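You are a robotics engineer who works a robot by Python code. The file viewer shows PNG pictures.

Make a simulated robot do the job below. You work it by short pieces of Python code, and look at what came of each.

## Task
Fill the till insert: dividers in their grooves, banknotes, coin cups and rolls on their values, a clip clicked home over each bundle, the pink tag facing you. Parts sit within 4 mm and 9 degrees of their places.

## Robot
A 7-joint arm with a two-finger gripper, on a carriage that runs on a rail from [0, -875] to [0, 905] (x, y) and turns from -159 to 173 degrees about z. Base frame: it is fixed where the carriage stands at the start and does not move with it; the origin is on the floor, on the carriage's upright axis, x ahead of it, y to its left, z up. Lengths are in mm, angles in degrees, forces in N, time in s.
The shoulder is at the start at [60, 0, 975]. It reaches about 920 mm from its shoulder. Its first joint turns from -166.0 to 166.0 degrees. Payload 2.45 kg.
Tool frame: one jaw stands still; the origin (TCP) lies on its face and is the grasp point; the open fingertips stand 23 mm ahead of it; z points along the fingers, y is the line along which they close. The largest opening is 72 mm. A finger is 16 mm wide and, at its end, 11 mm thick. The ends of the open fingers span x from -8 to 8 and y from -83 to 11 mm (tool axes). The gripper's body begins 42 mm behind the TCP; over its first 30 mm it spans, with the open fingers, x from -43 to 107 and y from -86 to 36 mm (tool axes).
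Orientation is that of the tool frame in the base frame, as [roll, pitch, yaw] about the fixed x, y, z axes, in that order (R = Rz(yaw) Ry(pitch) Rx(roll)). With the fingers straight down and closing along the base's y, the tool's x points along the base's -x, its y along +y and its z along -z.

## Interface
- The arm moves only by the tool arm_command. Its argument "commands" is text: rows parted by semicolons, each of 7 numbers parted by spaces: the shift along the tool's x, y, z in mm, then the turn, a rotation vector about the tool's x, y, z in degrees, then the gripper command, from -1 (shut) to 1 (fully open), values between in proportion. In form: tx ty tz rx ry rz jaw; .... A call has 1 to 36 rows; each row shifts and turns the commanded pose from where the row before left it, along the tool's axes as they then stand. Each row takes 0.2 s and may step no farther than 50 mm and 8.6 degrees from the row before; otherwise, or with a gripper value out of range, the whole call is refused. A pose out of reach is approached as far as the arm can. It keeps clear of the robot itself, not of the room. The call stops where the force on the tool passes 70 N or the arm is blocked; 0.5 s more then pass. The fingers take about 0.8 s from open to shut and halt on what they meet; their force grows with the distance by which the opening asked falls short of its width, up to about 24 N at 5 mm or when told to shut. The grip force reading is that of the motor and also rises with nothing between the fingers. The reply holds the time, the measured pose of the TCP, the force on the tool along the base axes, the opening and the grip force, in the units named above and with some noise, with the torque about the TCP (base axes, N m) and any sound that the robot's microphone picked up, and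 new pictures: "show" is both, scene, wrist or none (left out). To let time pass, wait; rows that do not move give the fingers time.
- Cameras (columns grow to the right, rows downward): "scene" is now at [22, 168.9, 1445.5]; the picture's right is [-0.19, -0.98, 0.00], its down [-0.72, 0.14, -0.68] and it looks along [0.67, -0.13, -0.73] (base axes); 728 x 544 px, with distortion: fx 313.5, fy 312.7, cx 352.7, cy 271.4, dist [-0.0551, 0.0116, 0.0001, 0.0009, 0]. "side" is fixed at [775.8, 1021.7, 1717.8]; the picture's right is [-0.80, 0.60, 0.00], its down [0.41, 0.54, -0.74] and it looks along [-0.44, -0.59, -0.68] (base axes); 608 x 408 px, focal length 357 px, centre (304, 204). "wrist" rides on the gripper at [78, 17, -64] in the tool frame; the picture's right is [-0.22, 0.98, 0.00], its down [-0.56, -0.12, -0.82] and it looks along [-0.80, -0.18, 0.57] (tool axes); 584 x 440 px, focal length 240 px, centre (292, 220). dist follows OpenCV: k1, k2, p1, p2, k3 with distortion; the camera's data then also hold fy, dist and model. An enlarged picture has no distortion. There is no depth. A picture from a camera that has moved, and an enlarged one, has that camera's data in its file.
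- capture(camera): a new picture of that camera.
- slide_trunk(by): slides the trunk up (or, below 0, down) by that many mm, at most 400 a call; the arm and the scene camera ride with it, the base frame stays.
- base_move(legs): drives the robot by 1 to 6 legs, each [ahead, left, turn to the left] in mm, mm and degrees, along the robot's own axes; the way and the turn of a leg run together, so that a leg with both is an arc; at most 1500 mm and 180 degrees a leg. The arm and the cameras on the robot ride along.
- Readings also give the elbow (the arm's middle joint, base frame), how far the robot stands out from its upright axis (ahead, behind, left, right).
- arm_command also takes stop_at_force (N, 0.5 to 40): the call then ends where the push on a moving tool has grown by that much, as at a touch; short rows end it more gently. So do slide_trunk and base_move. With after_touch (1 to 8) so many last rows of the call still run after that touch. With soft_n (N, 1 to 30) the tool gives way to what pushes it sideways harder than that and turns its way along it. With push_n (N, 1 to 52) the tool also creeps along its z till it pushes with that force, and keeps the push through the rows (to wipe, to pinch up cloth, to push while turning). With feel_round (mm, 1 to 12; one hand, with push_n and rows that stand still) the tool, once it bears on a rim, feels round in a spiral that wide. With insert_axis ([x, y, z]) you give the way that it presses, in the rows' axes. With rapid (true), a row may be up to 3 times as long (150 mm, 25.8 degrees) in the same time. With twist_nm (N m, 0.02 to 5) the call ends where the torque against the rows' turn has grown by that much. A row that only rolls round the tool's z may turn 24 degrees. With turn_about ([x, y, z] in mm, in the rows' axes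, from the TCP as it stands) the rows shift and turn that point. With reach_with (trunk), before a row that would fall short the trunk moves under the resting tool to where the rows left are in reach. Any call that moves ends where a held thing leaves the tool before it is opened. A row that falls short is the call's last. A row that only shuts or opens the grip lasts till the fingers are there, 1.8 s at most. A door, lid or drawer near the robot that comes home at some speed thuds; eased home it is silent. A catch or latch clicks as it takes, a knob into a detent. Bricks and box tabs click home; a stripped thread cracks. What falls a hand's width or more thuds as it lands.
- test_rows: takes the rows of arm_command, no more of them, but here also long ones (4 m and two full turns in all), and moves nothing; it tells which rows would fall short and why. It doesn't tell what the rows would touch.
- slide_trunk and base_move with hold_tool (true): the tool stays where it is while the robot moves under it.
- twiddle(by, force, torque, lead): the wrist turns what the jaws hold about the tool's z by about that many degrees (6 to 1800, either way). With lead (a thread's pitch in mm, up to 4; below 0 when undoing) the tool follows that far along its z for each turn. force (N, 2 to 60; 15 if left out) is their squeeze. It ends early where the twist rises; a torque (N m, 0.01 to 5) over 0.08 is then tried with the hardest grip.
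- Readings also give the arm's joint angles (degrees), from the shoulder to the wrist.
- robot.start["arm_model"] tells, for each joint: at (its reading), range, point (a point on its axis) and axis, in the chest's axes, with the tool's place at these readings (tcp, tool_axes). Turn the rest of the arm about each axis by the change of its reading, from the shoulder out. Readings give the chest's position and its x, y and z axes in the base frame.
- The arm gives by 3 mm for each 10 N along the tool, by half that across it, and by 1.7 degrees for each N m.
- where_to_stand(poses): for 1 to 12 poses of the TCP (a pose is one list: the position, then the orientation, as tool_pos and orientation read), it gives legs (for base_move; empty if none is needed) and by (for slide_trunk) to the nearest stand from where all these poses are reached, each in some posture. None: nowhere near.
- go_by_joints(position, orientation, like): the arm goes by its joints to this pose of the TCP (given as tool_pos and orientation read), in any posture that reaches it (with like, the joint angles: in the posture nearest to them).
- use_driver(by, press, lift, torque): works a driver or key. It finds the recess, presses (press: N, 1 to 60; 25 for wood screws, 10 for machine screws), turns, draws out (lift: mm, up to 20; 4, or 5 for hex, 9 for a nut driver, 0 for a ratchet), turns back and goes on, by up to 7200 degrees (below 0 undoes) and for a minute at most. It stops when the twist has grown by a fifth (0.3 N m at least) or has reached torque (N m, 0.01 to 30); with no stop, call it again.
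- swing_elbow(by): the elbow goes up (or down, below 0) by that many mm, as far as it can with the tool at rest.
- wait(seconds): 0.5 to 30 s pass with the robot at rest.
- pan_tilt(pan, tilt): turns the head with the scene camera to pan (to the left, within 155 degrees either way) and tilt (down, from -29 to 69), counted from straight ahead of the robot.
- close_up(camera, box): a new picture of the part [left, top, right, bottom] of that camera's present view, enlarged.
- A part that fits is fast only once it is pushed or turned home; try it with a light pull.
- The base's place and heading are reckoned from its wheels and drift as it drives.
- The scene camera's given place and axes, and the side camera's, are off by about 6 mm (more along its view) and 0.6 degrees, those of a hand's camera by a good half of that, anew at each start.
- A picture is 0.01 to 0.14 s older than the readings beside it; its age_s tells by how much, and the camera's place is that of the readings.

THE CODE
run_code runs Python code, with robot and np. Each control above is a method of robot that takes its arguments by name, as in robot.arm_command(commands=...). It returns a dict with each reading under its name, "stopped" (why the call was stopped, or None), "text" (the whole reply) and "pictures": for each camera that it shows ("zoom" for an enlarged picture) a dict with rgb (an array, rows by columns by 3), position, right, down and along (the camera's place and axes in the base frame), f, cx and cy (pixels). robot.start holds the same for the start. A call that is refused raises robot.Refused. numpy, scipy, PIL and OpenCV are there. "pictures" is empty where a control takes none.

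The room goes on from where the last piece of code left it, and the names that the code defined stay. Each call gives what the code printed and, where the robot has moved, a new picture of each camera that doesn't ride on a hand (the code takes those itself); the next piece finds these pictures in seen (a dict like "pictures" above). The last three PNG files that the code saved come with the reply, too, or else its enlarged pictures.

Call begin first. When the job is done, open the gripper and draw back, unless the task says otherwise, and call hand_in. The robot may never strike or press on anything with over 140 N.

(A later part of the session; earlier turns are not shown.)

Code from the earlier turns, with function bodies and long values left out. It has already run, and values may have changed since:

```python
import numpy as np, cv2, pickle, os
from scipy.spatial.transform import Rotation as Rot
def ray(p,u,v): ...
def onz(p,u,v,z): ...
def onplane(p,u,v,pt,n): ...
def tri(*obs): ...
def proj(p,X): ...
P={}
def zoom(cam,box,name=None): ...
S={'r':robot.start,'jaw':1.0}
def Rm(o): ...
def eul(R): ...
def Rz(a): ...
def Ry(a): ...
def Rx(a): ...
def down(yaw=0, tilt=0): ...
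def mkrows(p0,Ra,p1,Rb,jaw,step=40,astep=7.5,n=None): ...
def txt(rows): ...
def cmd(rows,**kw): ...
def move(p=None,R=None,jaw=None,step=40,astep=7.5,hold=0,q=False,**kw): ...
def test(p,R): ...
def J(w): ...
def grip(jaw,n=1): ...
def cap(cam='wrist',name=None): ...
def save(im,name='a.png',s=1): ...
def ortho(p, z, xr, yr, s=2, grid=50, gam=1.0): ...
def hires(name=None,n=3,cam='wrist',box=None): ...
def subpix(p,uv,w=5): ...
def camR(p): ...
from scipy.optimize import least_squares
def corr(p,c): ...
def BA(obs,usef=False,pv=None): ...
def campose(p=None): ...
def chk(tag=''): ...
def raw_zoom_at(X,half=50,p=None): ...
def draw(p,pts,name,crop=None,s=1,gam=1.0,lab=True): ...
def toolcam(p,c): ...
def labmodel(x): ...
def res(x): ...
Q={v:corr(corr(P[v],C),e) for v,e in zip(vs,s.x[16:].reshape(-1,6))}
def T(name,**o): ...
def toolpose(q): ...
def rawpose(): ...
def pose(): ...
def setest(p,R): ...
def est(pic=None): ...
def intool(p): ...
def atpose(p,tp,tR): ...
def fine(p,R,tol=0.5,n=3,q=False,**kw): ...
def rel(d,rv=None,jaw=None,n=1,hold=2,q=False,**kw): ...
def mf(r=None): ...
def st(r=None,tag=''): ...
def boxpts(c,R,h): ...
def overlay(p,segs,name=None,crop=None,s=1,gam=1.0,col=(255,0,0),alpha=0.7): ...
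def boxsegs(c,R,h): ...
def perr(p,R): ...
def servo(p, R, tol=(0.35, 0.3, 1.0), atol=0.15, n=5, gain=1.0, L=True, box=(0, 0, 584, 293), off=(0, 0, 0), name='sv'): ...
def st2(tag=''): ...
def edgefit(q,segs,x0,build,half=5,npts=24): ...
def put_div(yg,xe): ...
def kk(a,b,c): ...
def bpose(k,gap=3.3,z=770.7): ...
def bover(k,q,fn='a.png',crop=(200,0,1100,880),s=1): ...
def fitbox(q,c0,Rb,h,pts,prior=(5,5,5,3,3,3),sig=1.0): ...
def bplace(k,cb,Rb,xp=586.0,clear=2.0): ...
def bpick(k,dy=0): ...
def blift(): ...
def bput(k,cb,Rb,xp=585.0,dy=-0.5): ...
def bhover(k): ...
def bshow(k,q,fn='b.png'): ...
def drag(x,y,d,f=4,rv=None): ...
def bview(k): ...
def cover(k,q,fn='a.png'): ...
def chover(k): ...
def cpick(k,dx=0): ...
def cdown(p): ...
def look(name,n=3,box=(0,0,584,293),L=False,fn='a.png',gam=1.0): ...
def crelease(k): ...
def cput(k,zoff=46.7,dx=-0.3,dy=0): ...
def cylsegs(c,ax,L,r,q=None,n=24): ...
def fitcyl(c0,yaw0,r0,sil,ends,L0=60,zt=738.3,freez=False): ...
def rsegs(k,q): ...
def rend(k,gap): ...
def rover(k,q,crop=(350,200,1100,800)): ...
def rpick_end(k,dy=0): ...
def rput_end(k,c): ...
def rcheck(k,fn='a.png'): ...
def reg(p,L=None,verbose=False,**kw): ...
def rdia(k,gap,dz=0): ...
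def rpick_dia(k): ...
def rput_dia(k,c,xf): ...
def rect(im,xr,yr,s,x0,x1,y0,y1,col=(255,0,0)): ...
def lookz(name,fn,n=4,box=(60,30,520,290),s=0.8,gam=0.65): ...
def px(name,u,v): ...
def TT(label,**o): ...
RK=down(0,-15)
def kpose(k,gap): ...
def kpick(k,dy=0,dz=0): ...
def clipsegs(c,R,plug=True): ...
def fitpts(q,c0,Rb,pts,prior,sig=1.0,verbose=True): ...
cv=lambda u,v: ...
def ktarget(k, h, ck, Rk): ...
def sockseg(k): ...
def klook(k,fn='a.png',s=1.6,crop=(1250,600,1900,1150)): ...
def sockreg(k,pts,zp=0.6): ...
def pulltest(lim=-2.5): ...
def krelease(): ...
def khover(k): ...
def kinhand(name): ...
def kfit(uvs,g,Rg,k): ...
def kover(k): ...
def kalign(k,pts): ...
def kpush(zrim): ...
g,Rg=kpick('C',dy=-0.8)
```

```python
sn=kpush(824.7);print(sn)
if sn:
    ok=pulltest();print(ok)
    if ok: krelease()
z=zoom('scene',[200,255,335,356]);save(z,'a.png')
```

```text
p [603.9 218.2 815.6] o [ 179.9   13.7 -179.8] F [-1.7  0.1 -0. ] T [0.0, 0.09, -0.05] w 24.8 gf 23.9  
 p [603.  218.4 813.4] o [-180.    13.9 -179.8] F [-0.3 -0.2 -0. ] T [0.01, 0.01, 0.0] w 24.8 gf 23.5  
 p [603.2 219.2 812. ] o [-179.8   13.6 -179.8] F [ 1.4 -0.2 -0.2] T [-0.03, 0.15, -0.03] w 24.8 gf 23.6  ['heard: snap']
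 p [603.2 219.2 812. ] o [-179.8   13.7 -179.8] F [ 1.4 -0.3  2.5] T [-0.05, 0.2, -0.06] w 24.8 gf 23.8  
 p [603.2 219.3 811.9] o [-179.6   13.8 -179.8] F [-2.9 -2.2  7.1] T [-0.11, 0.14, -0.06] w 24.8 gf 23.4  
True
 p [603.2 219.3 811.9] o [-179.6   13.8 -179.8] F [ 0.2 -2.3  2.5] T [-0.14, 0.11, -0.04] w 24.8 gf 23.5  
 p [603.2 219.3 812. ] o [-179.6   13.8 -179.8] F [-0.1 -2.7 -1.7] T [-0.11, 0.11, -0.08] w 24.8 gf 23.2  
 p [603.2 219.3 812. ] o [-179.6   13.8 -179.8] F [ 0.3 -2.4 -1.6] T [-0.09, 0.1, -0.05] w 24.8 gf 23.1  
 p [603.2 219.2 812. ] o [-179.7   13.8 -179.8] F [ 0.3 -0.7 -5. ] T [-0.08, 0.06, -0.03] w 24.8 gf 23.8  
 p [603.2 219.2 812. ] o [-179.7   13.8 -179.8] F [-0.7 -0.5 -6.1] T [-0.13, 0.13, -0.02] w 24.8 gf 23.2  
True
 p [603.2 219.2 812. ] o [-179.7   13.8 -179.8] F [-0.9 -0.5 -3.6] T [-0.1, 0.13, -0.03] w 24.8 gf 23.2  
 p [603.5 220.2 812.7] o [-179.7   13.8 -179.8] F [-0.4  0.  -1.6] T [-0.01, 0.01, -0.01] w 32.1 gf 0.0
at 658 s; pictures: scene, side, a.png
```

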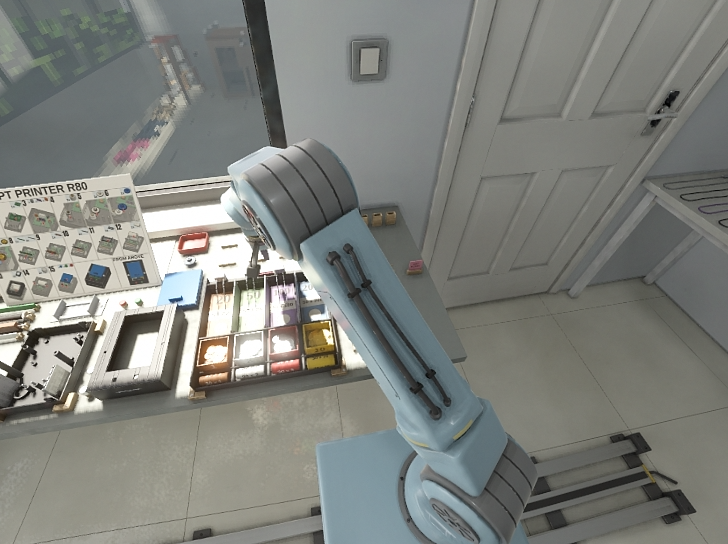

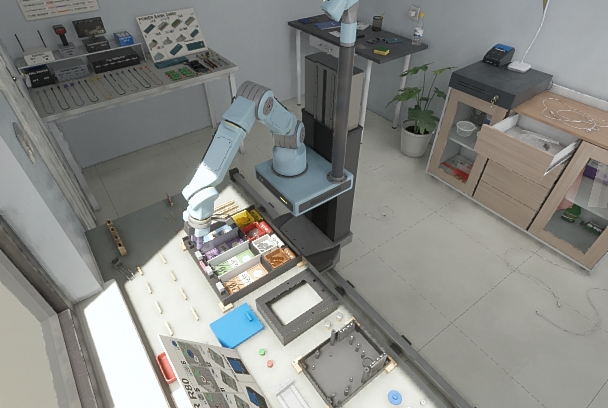

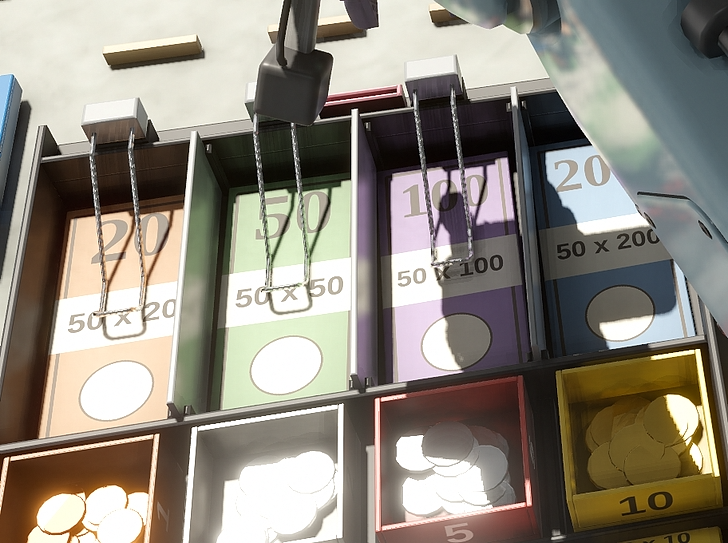

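```python
def kabsch(A,Bp):
    A=np.array(A,float);Bp=np.array(Bp,float);ca,cb=A.mean(0),Bp.mean(0)
    U,_,Vt=np.linalg.svd((Bp-cb).T@(A-ca));D=np.diag([1,1,np.linalg.det(U@Vt)]);R=U@D@Vt;t=cb-R@ca
    print('res',np.linalg.norm(A@R.T+t-Bp,axis=1));return t,R
# near side of the lying clip is +y in the clip frame or -y: try both
for s in (1,-1):
    A=[(-4,10*s,-16),(4,10*s,-16),(-4,-10*s,-16),(4,-10*s,-16),(-7,13*s,0),(7,13*s,0),(-7,13*s,15),(7,13*s,15),(-19.6,9*s,6.2),(-19.6,-9*s,6.2)]
    Bp=[(826.2,36,768.6),(828.5,29.5,771.5),(845.4,40.3,768.1),(847.3,34.3,771),(824.1,32.5,751.5),(827.3,20.2,757.1),(825.3,27.4,738.4),(828.3,15.2,743.6),(825.7,43.4,741.3),(844,46.7,741.1)]
    t,R=kabsch(A,Bp)
    if s==1: best=(t,R,np.abs(np.array(A)@R.T+t-Bp).sum())
    elif np.abs(np.array(A)@R.T+t-Bp).sum()<best[2]: best=(t,R,0)
cX,RX=best[:2];print(cX,np.round(RX,3).tolist())
def xgrip(cX,RX,beta=20,gap=4,back=0):
    yt=-RX[:,0];out=RX[:,1]*np.sign(RX[0,1]);zt=RX[:,2]*np.cos(np.radians(beta))+out*np.sin(np.radians(beta))
    R=np.stack([np.cross(yt,zt),yt,zt],1)
    return cX+RX@np.array([0,0,-4.5-back])-R@np.array([0,-4-gap,24.3]),R
p,R=xgrip(cX,RX,back=26);print(p,eul(R))
pg,_=xgrip(cX,RX)
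body=np.array([pg+R@np.array([x,y,-42]) for x in(-43,107) for y in(-86,36)]);print(body)
move([720,90,885],RK,jaw=J(16),q=True)
print(test(p+[-20,0,40],R))
move(p+[-20,0,40],R,q=True);print(test(pg,R))
fine(p,R,tol=0.8);print(S['r']['joint angles'])
q=look('x2',fn=None,n=4,box=(146,55,438,275))
overlay(q,clipsegs(cX,RX),'a.png',[750,300,1650,1000],1.1,0.65,alpha=0.5);
```

```text
res [0.8 0.7 0.9 0.6 0.7 0.3 0.3 0.5 0.7 0.8]
res [19.2  9.3  6.2 15.4 11.4  5.8  2.4 19.4 16.6  7.3]
[838.3  29.4 754.7] [[0.207, -0.975, 0.083], [-0.905, -0.223, -0.361], [0.371, 0.0, -0.929]]
[824.1  54.  801.2] [-157.    18.5 -159.4]
[[865.   -7.8 859.3]
 [839.7 102.6 814. ]
 [731.8 -57.8 811.7]
 [706.5  52.6 766.4]]
every row is in reach
every row is in reach
fine 3 err [0.4 1.2 0.8] [0.01, -0.08, 0.19] F [-0.2, -0.7, -0.3] w 16.0
[-18.5, 69.4, -17.0, 42.9, -22.2, 56.4, -13.1]
x2 tool [824.52, 55.28, 802.0] [-156.96, 18.59, -159.22]
at 663 s; pictures: scene, side, a.png
```

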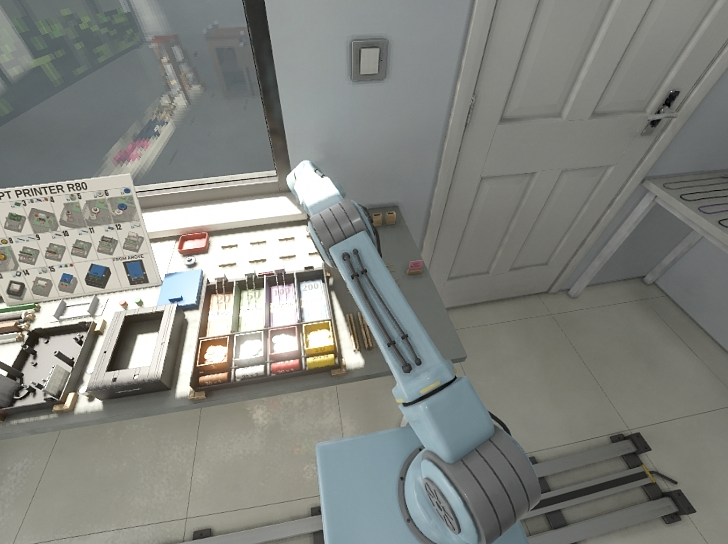

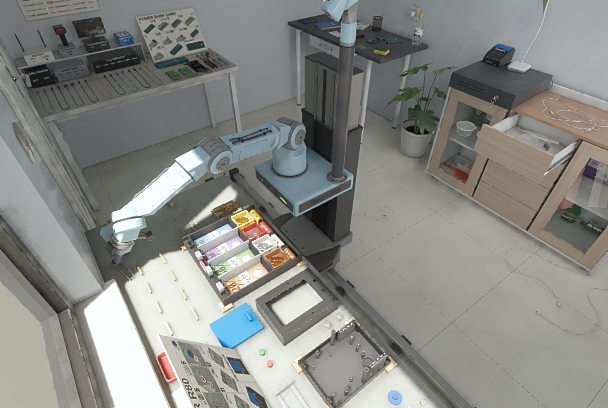

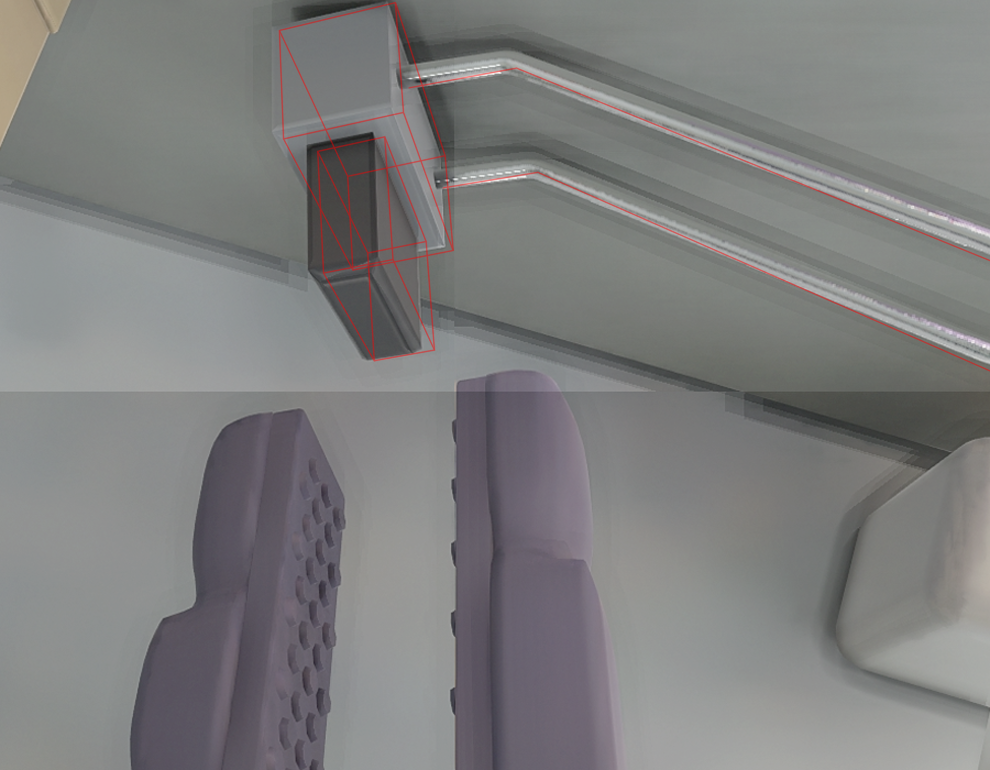

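```python
import inspect
print(pose())
```

```text
(array([824.5,  55.3, 802. ]), array([[-0.9, -0.2,  0.4],
       [-0.3,  0.9, -0.3],
       [-0.3, -0.4, -0.9]]))
at 663 s; pictures: none, as the robot has not moved
```

```python
np.set_printoptions(precision=2,suppress=True)
print(cX,RX)
cX0=cX.copy()
q=look('x1',n=3,box=(0,0,584,440),fn=None)
overlay(q,clipsegs(cX+RX[:,0]*1.3,RX),'a.png',[300,100,1500,1100],1,0.7,alpha=0.5)
r=robot.capture(camera='scene');save(r['pictures']['scene']['rgb'],'b.png')
r=robot.capture(camera='side');save(r['pictures']['side']['rgb'],'c.png')
```

```text
[838.27  29.38 754.67] [[ 0.21 -0.97  0.08]
 [-0.91 -0.22 -0.36]
 [ 0.37  0.   -0.93]]
x1 tool [824.52, 55.28, 802.0] [-156.96, 18.59, -159.22]
at 663 s; pictures: a.png, b.png, c.png
```

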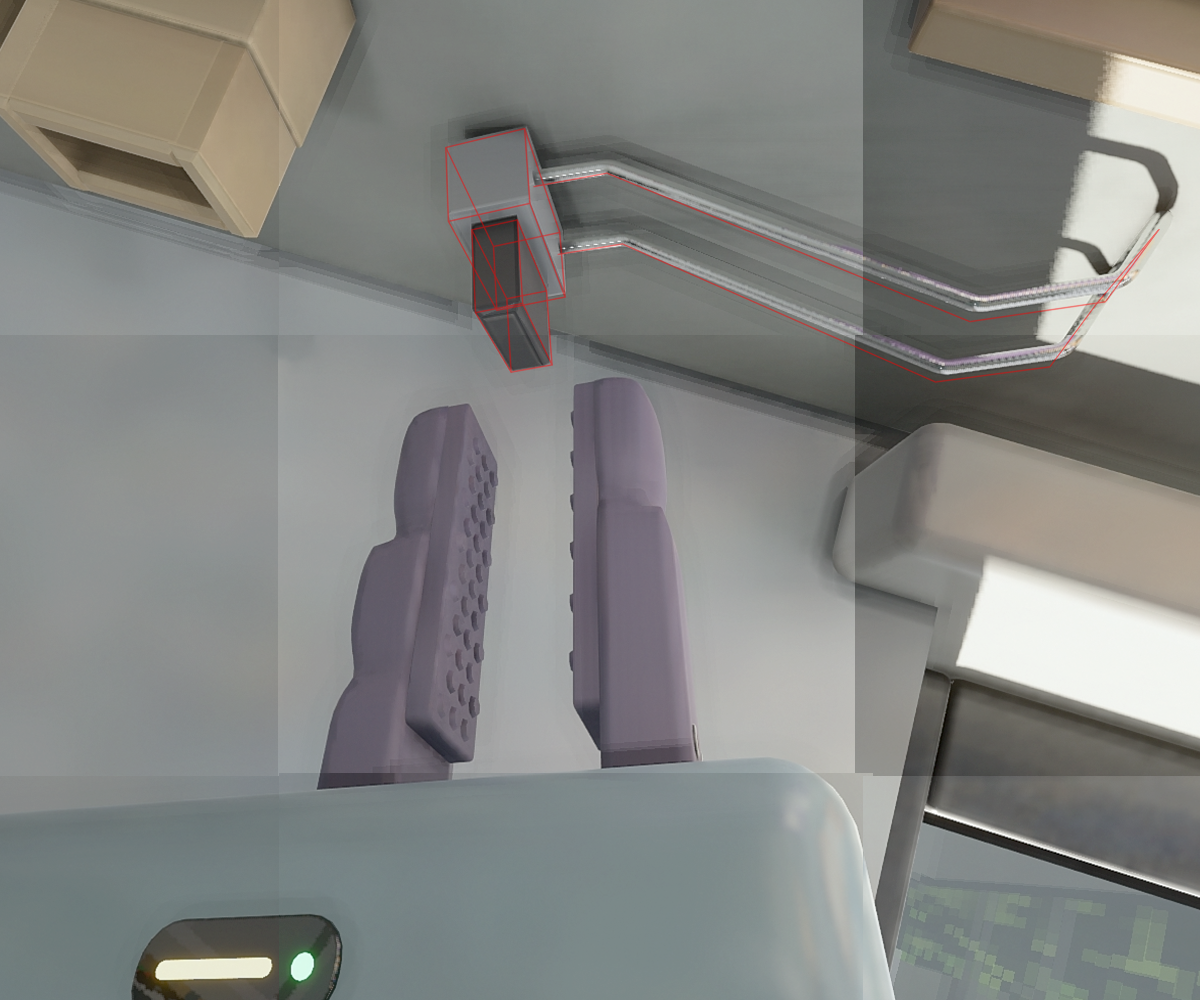

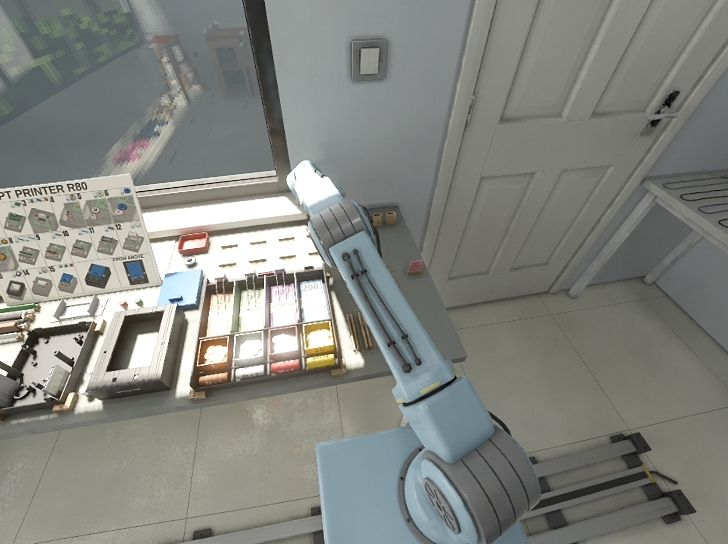

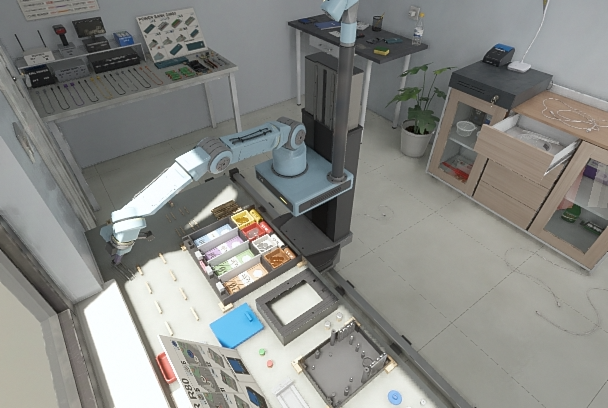

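```python
cX=cX0+RX[:,0]*1.3
p,R=xgrip(cX,RX,back=10)
r=move(p,R,step=4,hold=2,stop_at_force=3);est()
p,R=xgrip(cX,RX,back=0.5,gap=3.5)
r=move(p,R,step=2.5,hold=2,stop_at_force=2)
q=look('x2',n=4,box=(146,73,438,293),fn=None)
overlay(q,clipsegs(cX,RX),'a.png',[700,400,1700,1150],1,0.7,alpha=0.5)
```

```text
p [825.9   46.06 786.63] o [-156.8   18.5 -159.1] F [-0.29 -0.33 -0.15] T [-0.03, 0.01, -0.02] w 16.0 gf 0.0  
 p [827.3   43.16 778.53] o [-156.8   18.6 -159.7] F [-0.16 -0.07 -0.05] T [-0.04, 0.01, -0.01] w 16.0 gf 0.0  
x2 tool [826.05, 44.13, 778.91] [-156.85, 18.42, -159.68]
at 666 s; pictures: scene, side, a.png
```

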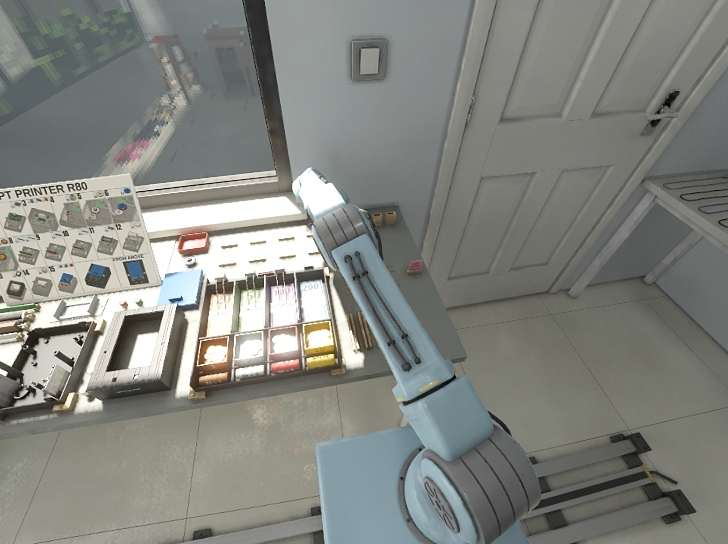

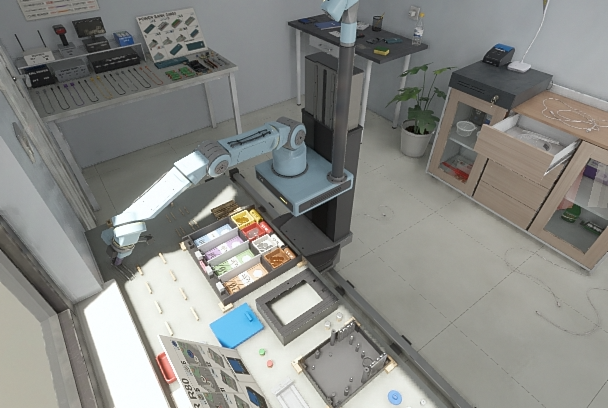

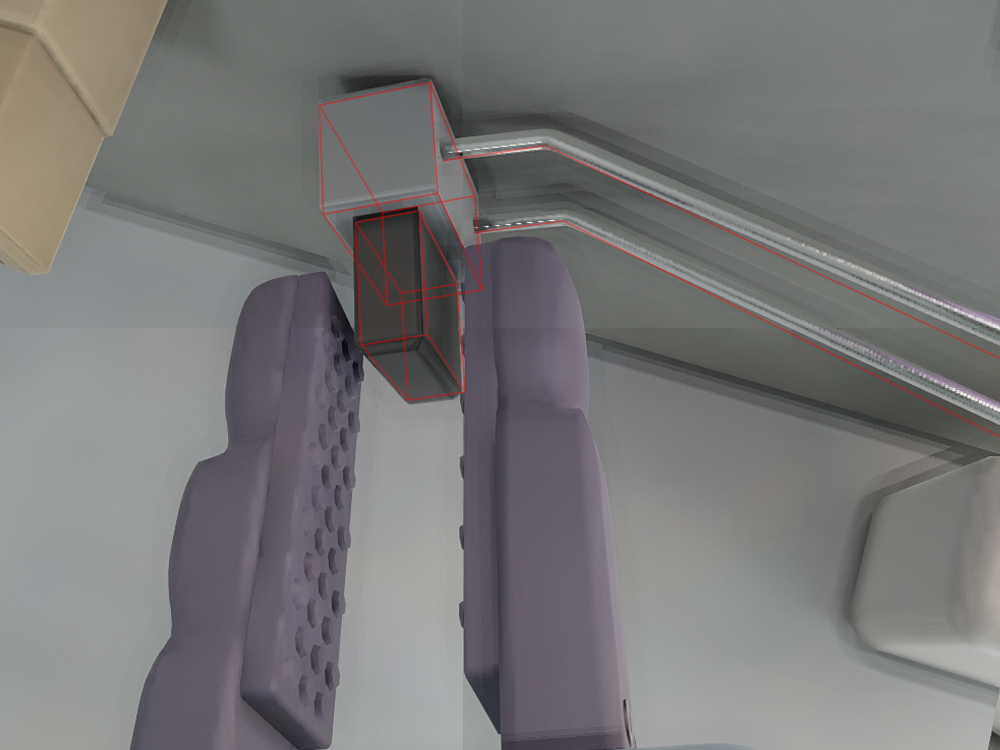

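```python
p,R=xgrip(cX,RX,back=0,gap=0.5)
r=move(p,R,step=1.5,hold=2,stop_at_force=3);est()
grip(J(7));grip(-1,2);g,Rg=est();print(g,eul(Rg))
r=rel([0,0,8],n=4,hold=2,stop_at_force=8)
r=rel([0,0,22],n=5,hold=2,stop_at_force=8)
q=look('x3',n=4,box=(146,73,584,366),fn=None)
cH=Rg.T@(cX-g);RH=Rg.T@RX;print(cH,RH)
qt=intool(P['x3'])
overlay(qt,clipsegs(cH,RH),'a.png',[800,400,2300,1300],0.8,0.7,alpha=0.5)
```

```text
p [828.2   39.78 777.43] o [-157.3   18.8 -159.3] F [-0.05 -0.24  0.03] T [-0.03, 0.01, 0.02] w 16.0 gf 0.1  
 p [828.2   39.58 777.53] o [-157.3   18.8 -159.3] F [ 0.15 -0.36  0.1 ] T [0.01, -0.01, -0.02] w 8.4 gf 16.8  
 p [828.2   39.58 777.63] o [-157.3   18.8 -159.3] F [-0.1  -0.34  0.49] T [0.02, 0.01, 0.03] w 8.4 gf 16.9  
[827.48  39.62 778.37] [-157.39   18.65 -159.25]
 p [827.8   38.77 785.63] o [-157.1   18.8 -159.3] F [-0.17 -0.12 -0.34] T [-0.02, 0.01, -0.03] w 8.1 gf 16.6  
 p [828.1   39.47 807.53] o [-157.1   18.8 -159.3] F [-0.13 -0.12  0.09] T [-0.01, -0.01, 0.03] w 8.1 gf 15.8  
x3 tool [827.41, 39.79, 807.37] [-157.38, 18.77, -159.34]
[ 1.46 -4.24 27.78] [[ 0.    0.94  0.35]
 [-1.    0.   -0.01]
 [-0.01 -0.35  0.94]]
at 672 s; pictures: scene, side, a.png
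```

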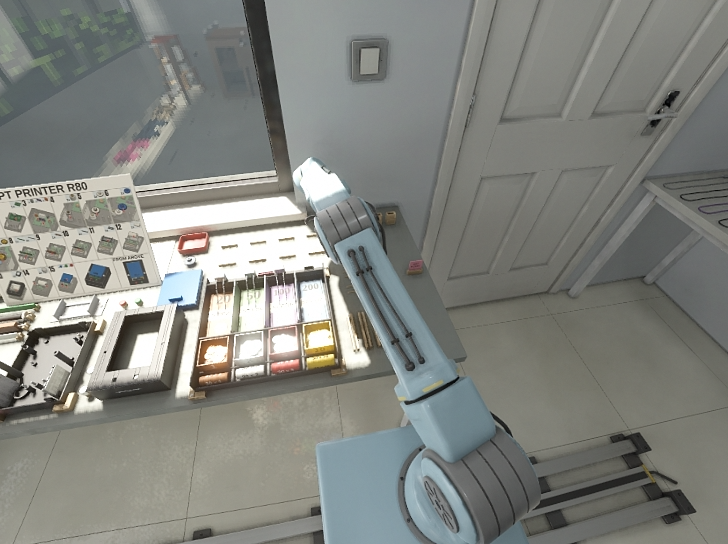

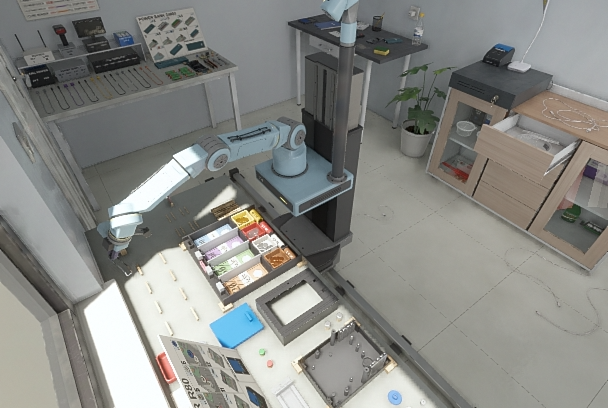

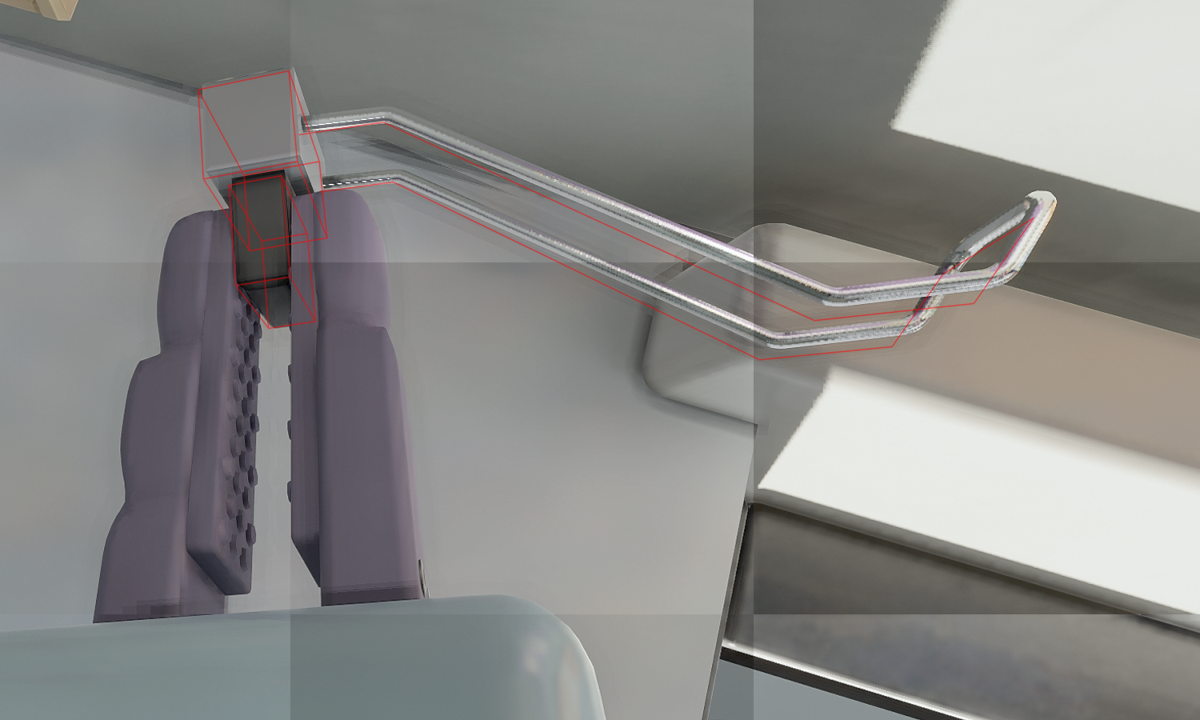

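```python
rel([-10,0,60],n=4,q=True)
move([700,-20,880],step=25,hold=1)
def hor(dip=0,roll=0,yaw=0):
    z=np.array([0,np.cos(np.radians(dip)),-np.sin(np.radians(dip))]);y=np.array([1.,0,0]);x=np.cross(y,z)
    return Rz(yaw)@np.stack([x,y,z],1)@Rz(roll)
print(hor(5),eul(hor(5)))
for x in (450,700):
    ps=[list([x,-195,750])+list(eul(hor(5,0))),list([x,-195,765])+list(eul(hor(5,180))),list([x,-260,900])+list(eul(hor(5,90)))]
    try: print(x,robot.where_to_stand(poses=[[float(v) for v in p] for p in ps])['text'][:600])
    except Exception as e: print(e)
print(S['r']['text'])
am=robot.start['arm_model'];print(am)
```

```text
p [700.   -19.53 882.33] o [-157.1   18.8 -159.3] F [ 0.5 -0.1  0.4] T [-0.02, 0.0, 0.01] w 8.1 gf 16.4  
[[ 0.    1.    0.  ]
 [ 0.09  0.    1.  ]
 [ 1.    0.   -0.09]] [180. -85.  90.]
450 legs: []
by: 0.0
700 legs: [[1.3, -296.3, 0.0]]
by: -100.0
time_s: 674.6
tool_pos: [699.9, -19.0, 884.5]
orientation: [-157.1, 18.8, -159.3]
contact_force: [0.5, -0.1, 0.4]
ft_torque: [-0.02, 0.0, 0.01]
gripper_width: 8.1
gripper_force: 16.4
joint angles: [-20.2, 42.0, -18.9, 88.1, -20.6, 33.6, -7.8]
elbow: [347.3, 36.7, 1210.8]
joints allow a turn about the tool's z of: [250.0, -190.0]
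trunk travel left (down, up): [-418.0, 172.0]
robot x, y, heading: [-3.0, -53.8, -0.2]
stands out: [721.0, 228.0, 1168.0, 1033.0]
chest position: [-0.0, -53.5, 933.5]
chest axes: [[1.0, -0.0032, 0.0], [0.0032, 1.0, 0.0], [0.0, 0.0, 1.0]]
head pan, tilt: [-10.8, 47.2]
{'at': [38.51, 10.63, 1.21, 110.02, -19.48, 69.73, -56.41], 'range': [[-164.0, 164.0], [-84.0, 118.0], [-147.0, 147.0], [2.0, 147.0], [-164.0, 164.0], [-164.0, 164.0], [-172.0, 172.0]], 'point': [[60.0, 0.0, -168.4], [60.0, 0.0, 0.0], [77.6, -14.0, 119.7], [148.6, -69.4, 391.8], [235.1, -135.3, 371.9], [386.1, -249.9, 259.5], [386.1, -249.9, 189.5]], 'axis': [[0.0, 0.0, -1.0], [0.6226, 0.7825, 0.0], [0.1444, -0.1149, 0.9828], [0.6063, 0.7952, 0.0039], [0.6853, -0.52, -0.5098], [0.7213, 0.4791, -0.5002], [0.0, -0.0001, -1.0]], 'slides': [False, False, False, False, False, False, False], 'tcp': [386.1, -249.9, 77.9], 'tool_axes': [[-1.0, -0.0001, 0.0], [-0.0001, 1.0, -0.0001], [0.0, -0.0001, -1.0]]}
at 675 s; pictures: scene, side
```

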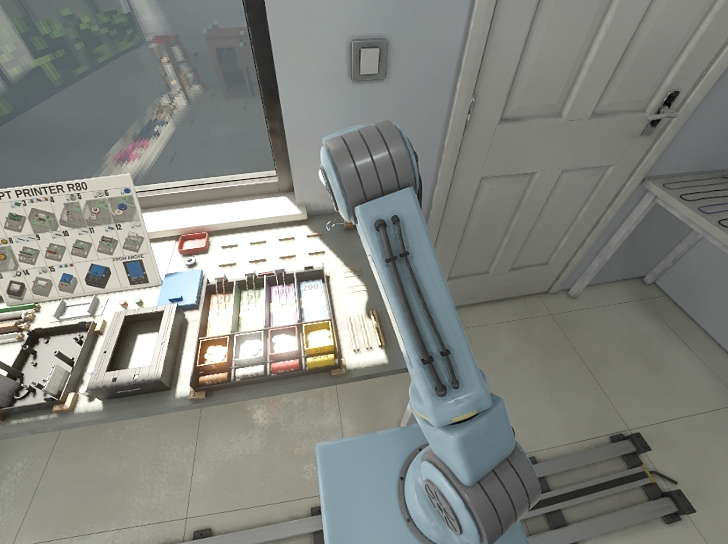

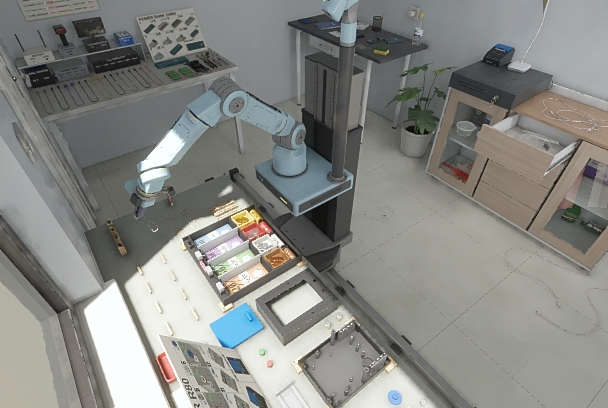

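```python
yawX=np.degrees(np.arctan2(-RX[1,0],-RX[0,0]));print(yawX)
Ryaw=Rz(90-yawX);RX2=Ryaw@RX;Rp=Ryaw@Rg
cX2=np.array([450,-165,cX[2]])
pp=cX2-Rp@cH;print(pp,eul(Rp))
print(test(pp+[0,0,100],Rp))
move(pp+[0,0,105],Rp,step=25,hold=2)
q=look('e1',n=2,box=(0,0,584,440))
```

```text
102.90375837880572
[ 441.77 -151.4   778.37] [-157.39   18.65 -172.16]
every row is in reach
 p [ 440.67 -153.04  884.53] o [-157.2   18.3 -172.1] F [-0.48 -0.3   0.27] T [-0.03, 0.03, -0.02] w 8.1 gf 16.5  
e1 tool [440.84, -152.89, 884.17] [-157.36, 18.37, -172.1]
at 678 s; pictures: scene, side, a.png
```

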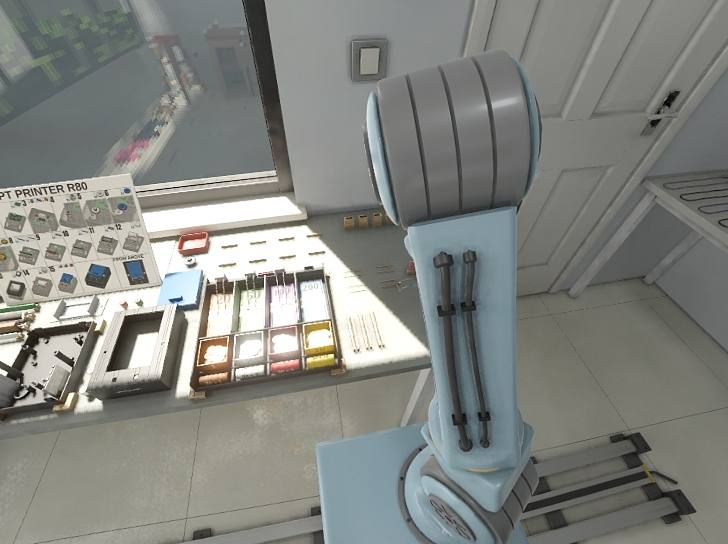

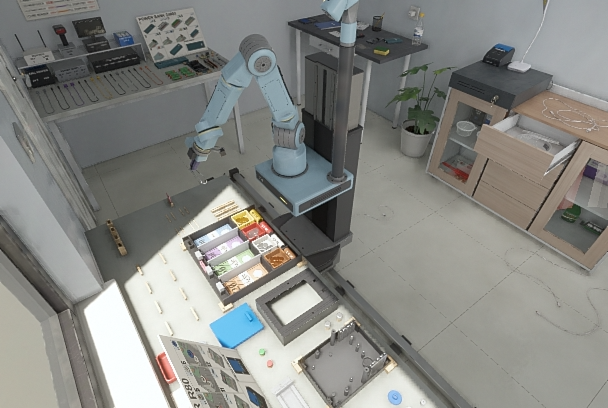

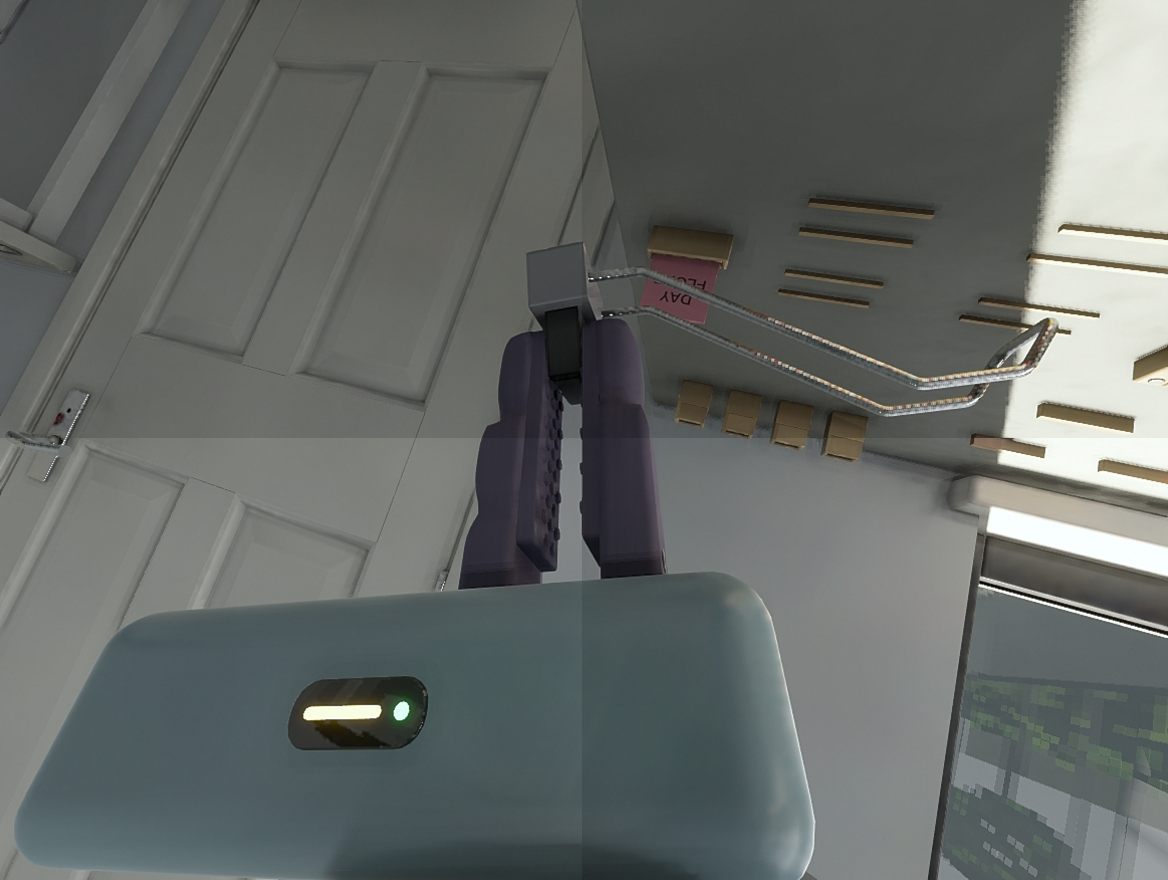

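```python
q=Q['e1']
for uv in [(578,10),(590,75),(605,150),(620,225)]:
    print(onz(q,uv,738.2))
from scipy.optimize import least_squares
AP=np.array(am['point']);AA=np.array(am['axis']);AA/=np.linalg.norm(AA,axis=1)[:,None];A0=np.array(am['at']);AR=np.array(am['range'])
def fk(j,chest):
    Rm=np.eye(3);t=np.zeros(3);pts=[]
    for i in range(7):
        pts.append(Rm@AP[i]+t+chest)
        Ri=Rot.from_rotvec(AA[i]*np.radians(j[i]-A0[i])).as_matrix()
        t=t+Rm@(AP[i]-Ri@AP[i]);Rm=Rm@Ri
    return Rm@np.array(am['tcp'])+t+chest,Rm@np.array(am['tool_axes']).T,np.array(pts)
r=S['r'];print([k for k in r.keys()])
j=np.array(r['joint angles']);ch=np.array(r['chest position']);print(fk(j,ch),rawpose())
def ik(p,R,j0,chest):
    def f(j):
        a,b,_=fk(j,chest);return np.r_[a-p,np.degrees(Rot.from_matrix(b@R.T).as_rotvec())*5,(j-j0)*0.02]
    s=least_squares(f,np.clip(j0,AR[:,0]+1,AR[:,1]-1),bounds=(AR[:,0],AR[:,1]));return s.x,np.linalg.norm(s.fun[:6])
from scipy.spatial.transform import Slerp
def follow(way,j0,chest,n=8):
    j=j0.copy();p0,Ra,_=fk(j,chest)
    for p,R in way:
        sl=Slerp([0,1],Rot.from_matrix([Ra,R]));em=0
        for t in np.linspace(0,1,n+1)[1:]:
            j,e=ik(p0+(np.array(p)-p0)*t,sl(t).as_matrix(),j,chest);em=max(em,e)
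        pts=fk(j,chest)[2];print(np.round(j),round(em,1),'elbow',np.round(pts[3]),'wrist',np.round(pts[5]));p0,Ra=np.array(p,float),R
    return j
for yc in (-54,-250,-400):
    print('carriage',yc)
    c2=np.array([0,yc,935.])
    j1,e=ik(np.array([450,-250,880.]),down(-90,0),j,c2)
    follow([([450,-230,860],hor(45)),([450,-185,752],hor(8)),([450,-200,900],hor(8)),([450,-200,900],hor(8,90)),([450,-200,900],hor(2,180)),([450,-185,765],hor(2,180))],j1,c2)
```

```text
Traceback (most recent call last):
  File "code111", line 3, in <module>
    print(onz(q,uv,738.2))
          ~~~^^^^^^^^^^^^
TypeError: onz() missing 1 required positional argument: 'z'
at 678 s; pictures: none, as the robot has not moved
```

```python
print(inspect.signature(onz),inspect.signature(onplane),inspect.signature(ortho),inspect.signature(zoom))
q=Q['e1']
for uv in [(578,10),(590,75),(605,150),(620,225)]:
    print(onz(q,*uv,738.2))
from scipy.optimize import least_squares
AP=np.array(am['point']);AA=np.array(am['axis']);AA/=np.linalg.norm(AA,axis=1)[:,None];A0=np.array(am['at']);AR=np.array(am['range'])
def fk(j,chest):
    Rm=np.eye(3);t=np.zeros(3);pts=[]
    for i in range(7):
        pts.append(Rm@AP[i]+t+chest)
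        Ri=Rot.from_rotvec(AA[i]*np.radians(j[i]-A0[i])).as_matrix()
        t=t+Rm@(AP[i]-Ri@AP[i]);Rm=Rm@Ri
    return Rm@np.array(am['tcp'])+t+chest,Rm@np.array(am['tool_axes']).T,np.array(pts)
r=S['r'];print([k for k in r.keys()])
j=np.array(r['joint angles']);ch=np.array(r['chest position']);print(fk(j,ch),rawpose())
def ik(p,R,j0,chest):
    def f(j):
        a,b,_=fk(j,chest);return np.r_[a-p,np.degrees(Rot.from_matrix(b@R.T).as_rotvec())*5,(j-j0)*0.02]
    s=least_squares(f,np.clip(j0,AR[:,0]+1,AR[:,1]-1),bounds=(AR[:,0],AR[:,1]),max_nfev=25);return s.x,np.linalg.norm(s.fun[:6])
from scipy.spatial.transform import Slerp
def follow(way,j0,chest,n=5):
    j=j0.copy();p0,Ra,_=fk(j,chest)
    for p,R in way:
        sl=Slerp([0,1],Rot.from_matrix([Ra,R]));em=0
        for t in np.linspace(0,1,n+1)[1:]:
            j,e=ik(p0+(np.array(p)-p0)*t,sl(t).as_matrix(),j,chest);em=max(em,e)
        pts=fk(j,chest)[2];print(np.round(j),round(em,1),'elbow',np.round(pts[3]),'wrist',np.round(pts[5]));p0,Ra=np.array(p,float),R
    return j
for yc in (-54,-250,-400):
    print('carriage',yc)
    c2=np.array([0,yc,935.])
    follow([([450,-230,880.],down(-90,0)),([450,-230,860],hor(45)),([450,-185,752],hor(8)),([450,-200,900],hor(8)),([450,-200,900],hor(8,90)),([450,-200,900],hor(2,180)),([450,-185,765],hor(2,180))],j,c2)
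```

```text
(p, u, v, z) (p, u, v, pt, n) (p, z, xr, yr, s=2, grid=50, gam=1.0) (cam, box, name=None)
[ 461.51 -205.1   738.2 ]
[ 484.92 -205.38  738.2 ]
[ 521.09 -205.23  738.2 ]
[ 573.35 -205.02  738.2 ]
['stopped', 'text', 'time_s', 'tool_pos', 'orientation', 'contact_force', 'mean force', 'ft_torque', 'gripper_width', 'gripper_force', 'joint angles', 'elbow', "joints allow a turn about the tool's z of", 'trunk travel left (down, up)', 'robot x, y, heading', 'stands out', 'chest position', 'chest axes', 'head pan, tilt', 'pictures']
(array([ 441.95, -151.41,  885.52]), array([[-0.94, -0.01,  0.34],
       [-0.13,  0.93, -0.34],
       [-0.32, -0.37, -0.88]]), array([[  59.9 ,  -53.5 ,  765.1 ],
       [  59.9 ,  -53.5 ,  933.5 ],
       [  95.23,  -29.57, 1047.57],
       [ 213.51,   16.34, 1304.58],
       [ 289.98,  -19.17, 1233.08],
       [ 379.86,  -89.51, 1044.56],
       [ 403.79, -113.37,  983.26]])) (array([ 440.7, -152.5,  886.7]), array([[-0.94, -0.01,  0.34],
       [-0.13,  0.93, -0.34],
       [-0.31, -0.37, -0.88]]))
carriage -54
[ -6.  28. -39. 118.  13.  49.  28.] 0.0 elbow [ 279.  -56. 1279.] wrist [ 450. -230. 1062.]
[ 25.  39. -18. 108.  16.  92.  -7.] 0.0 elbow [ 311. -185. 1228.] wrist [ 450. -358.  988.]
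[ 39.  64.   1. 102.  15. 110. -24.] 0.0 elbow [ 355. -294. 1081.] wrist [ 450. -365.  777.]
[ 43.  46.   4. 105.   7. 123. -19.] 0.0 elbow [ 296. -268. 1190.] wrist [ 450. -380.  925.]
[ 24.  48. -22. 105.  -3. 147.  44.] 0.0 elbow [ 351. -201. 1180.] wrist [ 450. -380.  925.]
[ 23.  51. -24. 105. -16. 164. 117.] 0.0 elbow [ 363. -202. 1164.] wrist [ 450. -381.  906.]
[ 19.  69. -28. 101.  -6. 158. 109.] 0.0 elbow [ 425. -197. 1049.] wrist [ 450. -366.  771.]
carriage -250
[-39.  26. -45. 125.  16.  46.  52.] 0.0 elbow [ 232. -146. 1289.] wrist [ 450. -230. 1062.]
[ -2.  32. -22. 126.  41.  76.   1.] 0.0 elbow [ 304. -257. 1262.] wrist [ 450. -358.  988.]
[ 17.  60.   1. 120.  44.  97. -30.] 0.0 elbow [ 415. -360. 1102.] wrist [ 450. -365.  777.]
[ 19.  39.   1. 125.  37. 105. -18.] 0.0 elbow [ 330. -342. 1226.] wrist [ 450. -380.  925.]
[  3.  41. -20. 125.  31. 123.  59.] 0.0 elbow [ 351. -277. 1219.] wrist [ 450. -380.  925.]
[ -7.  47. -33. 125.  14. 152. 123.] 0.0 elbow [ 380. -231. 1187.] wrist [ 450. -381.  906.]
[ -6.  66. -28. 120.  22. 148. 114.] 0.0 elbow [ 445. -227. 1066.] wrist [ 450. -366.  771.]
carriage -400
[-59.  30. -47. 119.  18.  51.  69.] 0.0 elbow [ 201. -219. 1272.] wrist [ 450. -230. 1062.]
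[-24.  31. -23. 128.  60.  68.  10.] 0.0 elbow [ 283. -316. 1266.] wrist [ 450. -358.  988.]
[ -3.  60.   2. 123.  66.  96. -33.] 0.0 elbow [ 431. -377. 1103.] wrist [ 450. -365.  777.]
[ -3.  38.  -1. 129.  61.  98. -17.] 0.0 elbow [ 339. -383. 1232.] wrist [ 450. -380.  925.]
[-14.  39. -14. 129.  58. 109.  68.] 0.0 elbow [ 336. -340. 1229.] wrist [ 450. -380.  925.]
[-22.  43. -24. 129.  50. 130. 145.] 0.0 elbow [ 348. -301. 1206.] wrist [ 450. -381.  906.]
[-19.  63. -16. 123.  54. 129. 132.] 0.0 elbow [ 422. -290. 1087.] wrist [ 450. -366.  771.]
at 678 s; pictures: none, as the robot has not moved
```

```python
move(pp+[0,0,25],Rp,step=20,hold=2,stop_at_force=4,q=True);est()
move(pp+[0,0,6],Rp,step=4,hold=3,stop_at_force=2);est()
for i in range(8):
    r=rel([0,0,-1.5],n=1,hold=3)
    if mf()[2]>1.2: break
q=look('x4',n=3,box=(146,73,584,293),fn='a.png',gam=0.7)
print(pose()[0]-pp)
```

```text
p [ 441.38 -150.43  785.32] o [-157.4   18.9 -172.5] F [-0.27  0.01 -0.22] T [0.03, 0.0, -0.01] w 8.1 gf 16.1  
 p [ 441.68 -150.63  783.12] o [-157.4   18.9 -172.5] F [-0.14  0.18 -0.09] T [0.01, -0.04, 0.01] w 8.1 gf 16.7  
 p [ 442.18 -150.93  781.22] o [-157.4   18.9 -172.5] F [ 0.26  0.18 -0.17] T [0.0, -0.02, -0.01] w 8.1 gf 16.2  
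 p [ 441.08 -151.23  778.92] o [-157.4   18.9 -172.5] F [ 0.3  -0.13 -0.47] T [0.0, 0.01, 0.0] w 8.1 gf 16.8  
 p [ 440.89 -150.12  779.62] o [-157.5   19.  -172.5] F [ 0.1  -0.56  1.08] T [0.04, 0.01, 0.04] w 8.1 gf 16.2  
 p [ 440.89 -150.22  779.22] o [-157.5   19.  -172.5] F [ 0.61 -0.74  3.26] T [0.06, 0.0, -0.02] w 8.1 gf 16.1  
x4 tool [440.85, -150.6, 778.95] [-157.62, 19.01, -172.6]
[-0.92  0.8   0.59]
at 688 s; pictures: scene, side, a.png
```

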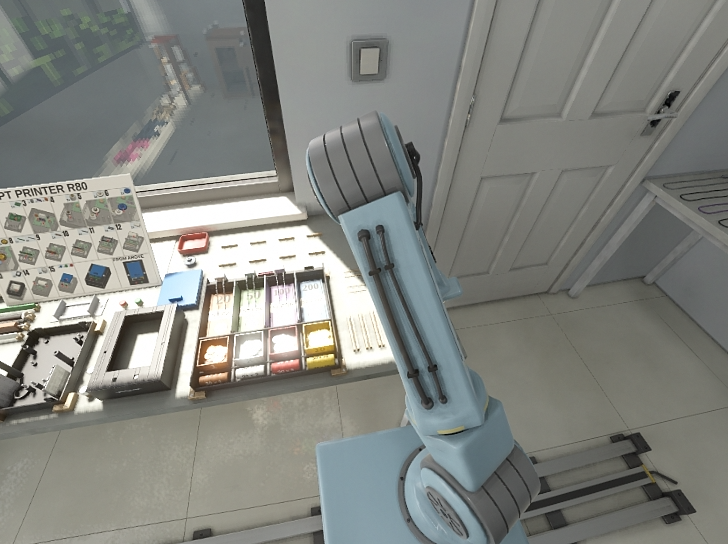

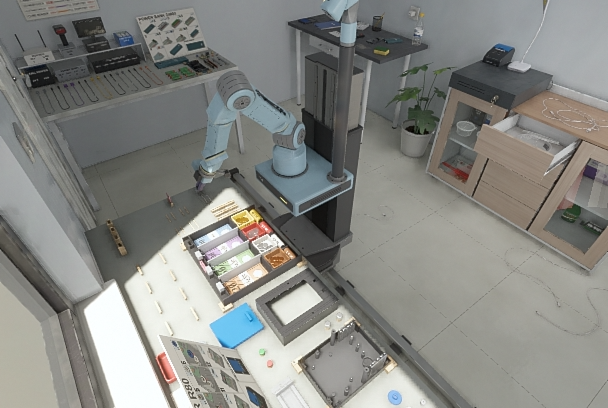

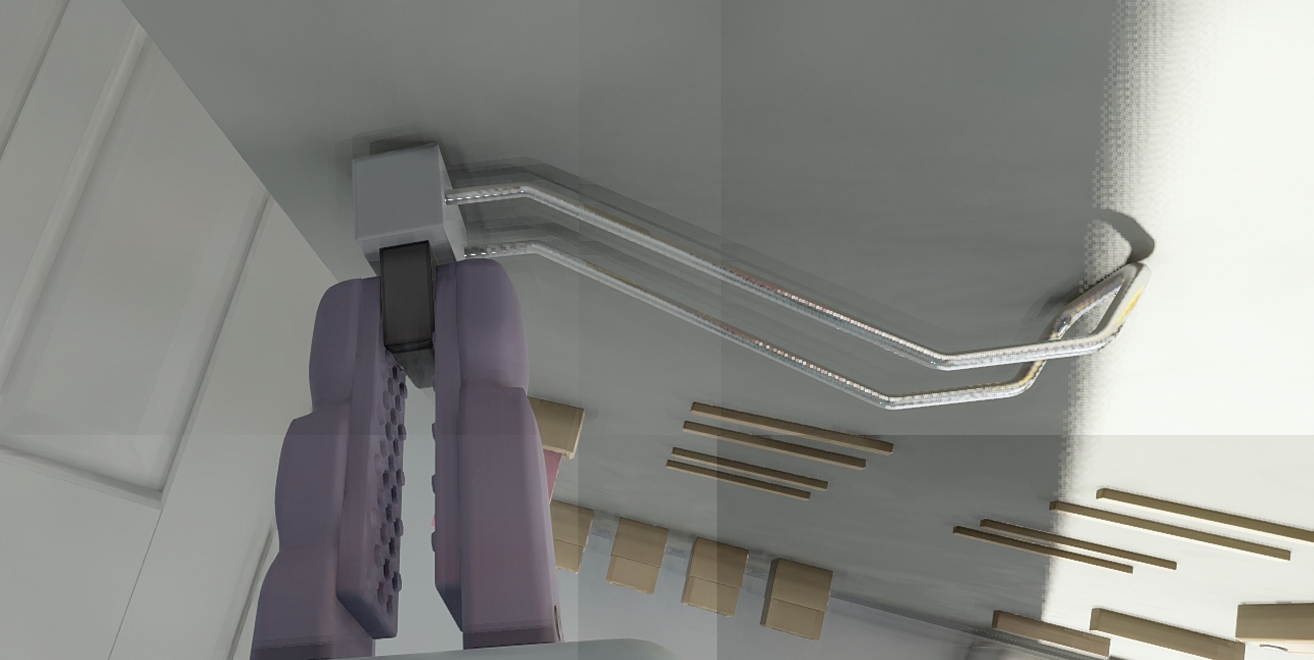

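```python
g2,Rg2=pose();cX2=g2+Rg2@cH;RX2=Rg2@RH;print(cX2,RX2)
rel([0,0,0.5],hold=1,q=True)
grip(J(17));rel(Rg2@[0,3.5,0],q=True);rel(Rg2@[0,0,-25],n=5,q=True)
q=look('x5',n=3,box=(146,0,584,293),fn=None)
overlay(q,clipsegs(cX2,RX2),'a.png',[500,200,1752,879],1,0.7,alpha=0.5)
```

```text
[ 449.12 -164.14  755.72] [[-0.01 -1.    0.  ]
 [-0.93  0.01 -0.37]
 [ 0.37 -0.01 -0.93]]
 p [ 441.5  -151.62  777.52] o [-157.6   19.2 -172.5] F [ 0.63 -0.15  1.5 ] T [0.0, 0.01, -0.01] w 17.2 gf 0.0  
x5 tool [432.64, -139.68, 797.59] [-157.61, 19.05, -172.45]
at 691 s; pictures: scene, side, a.png
```

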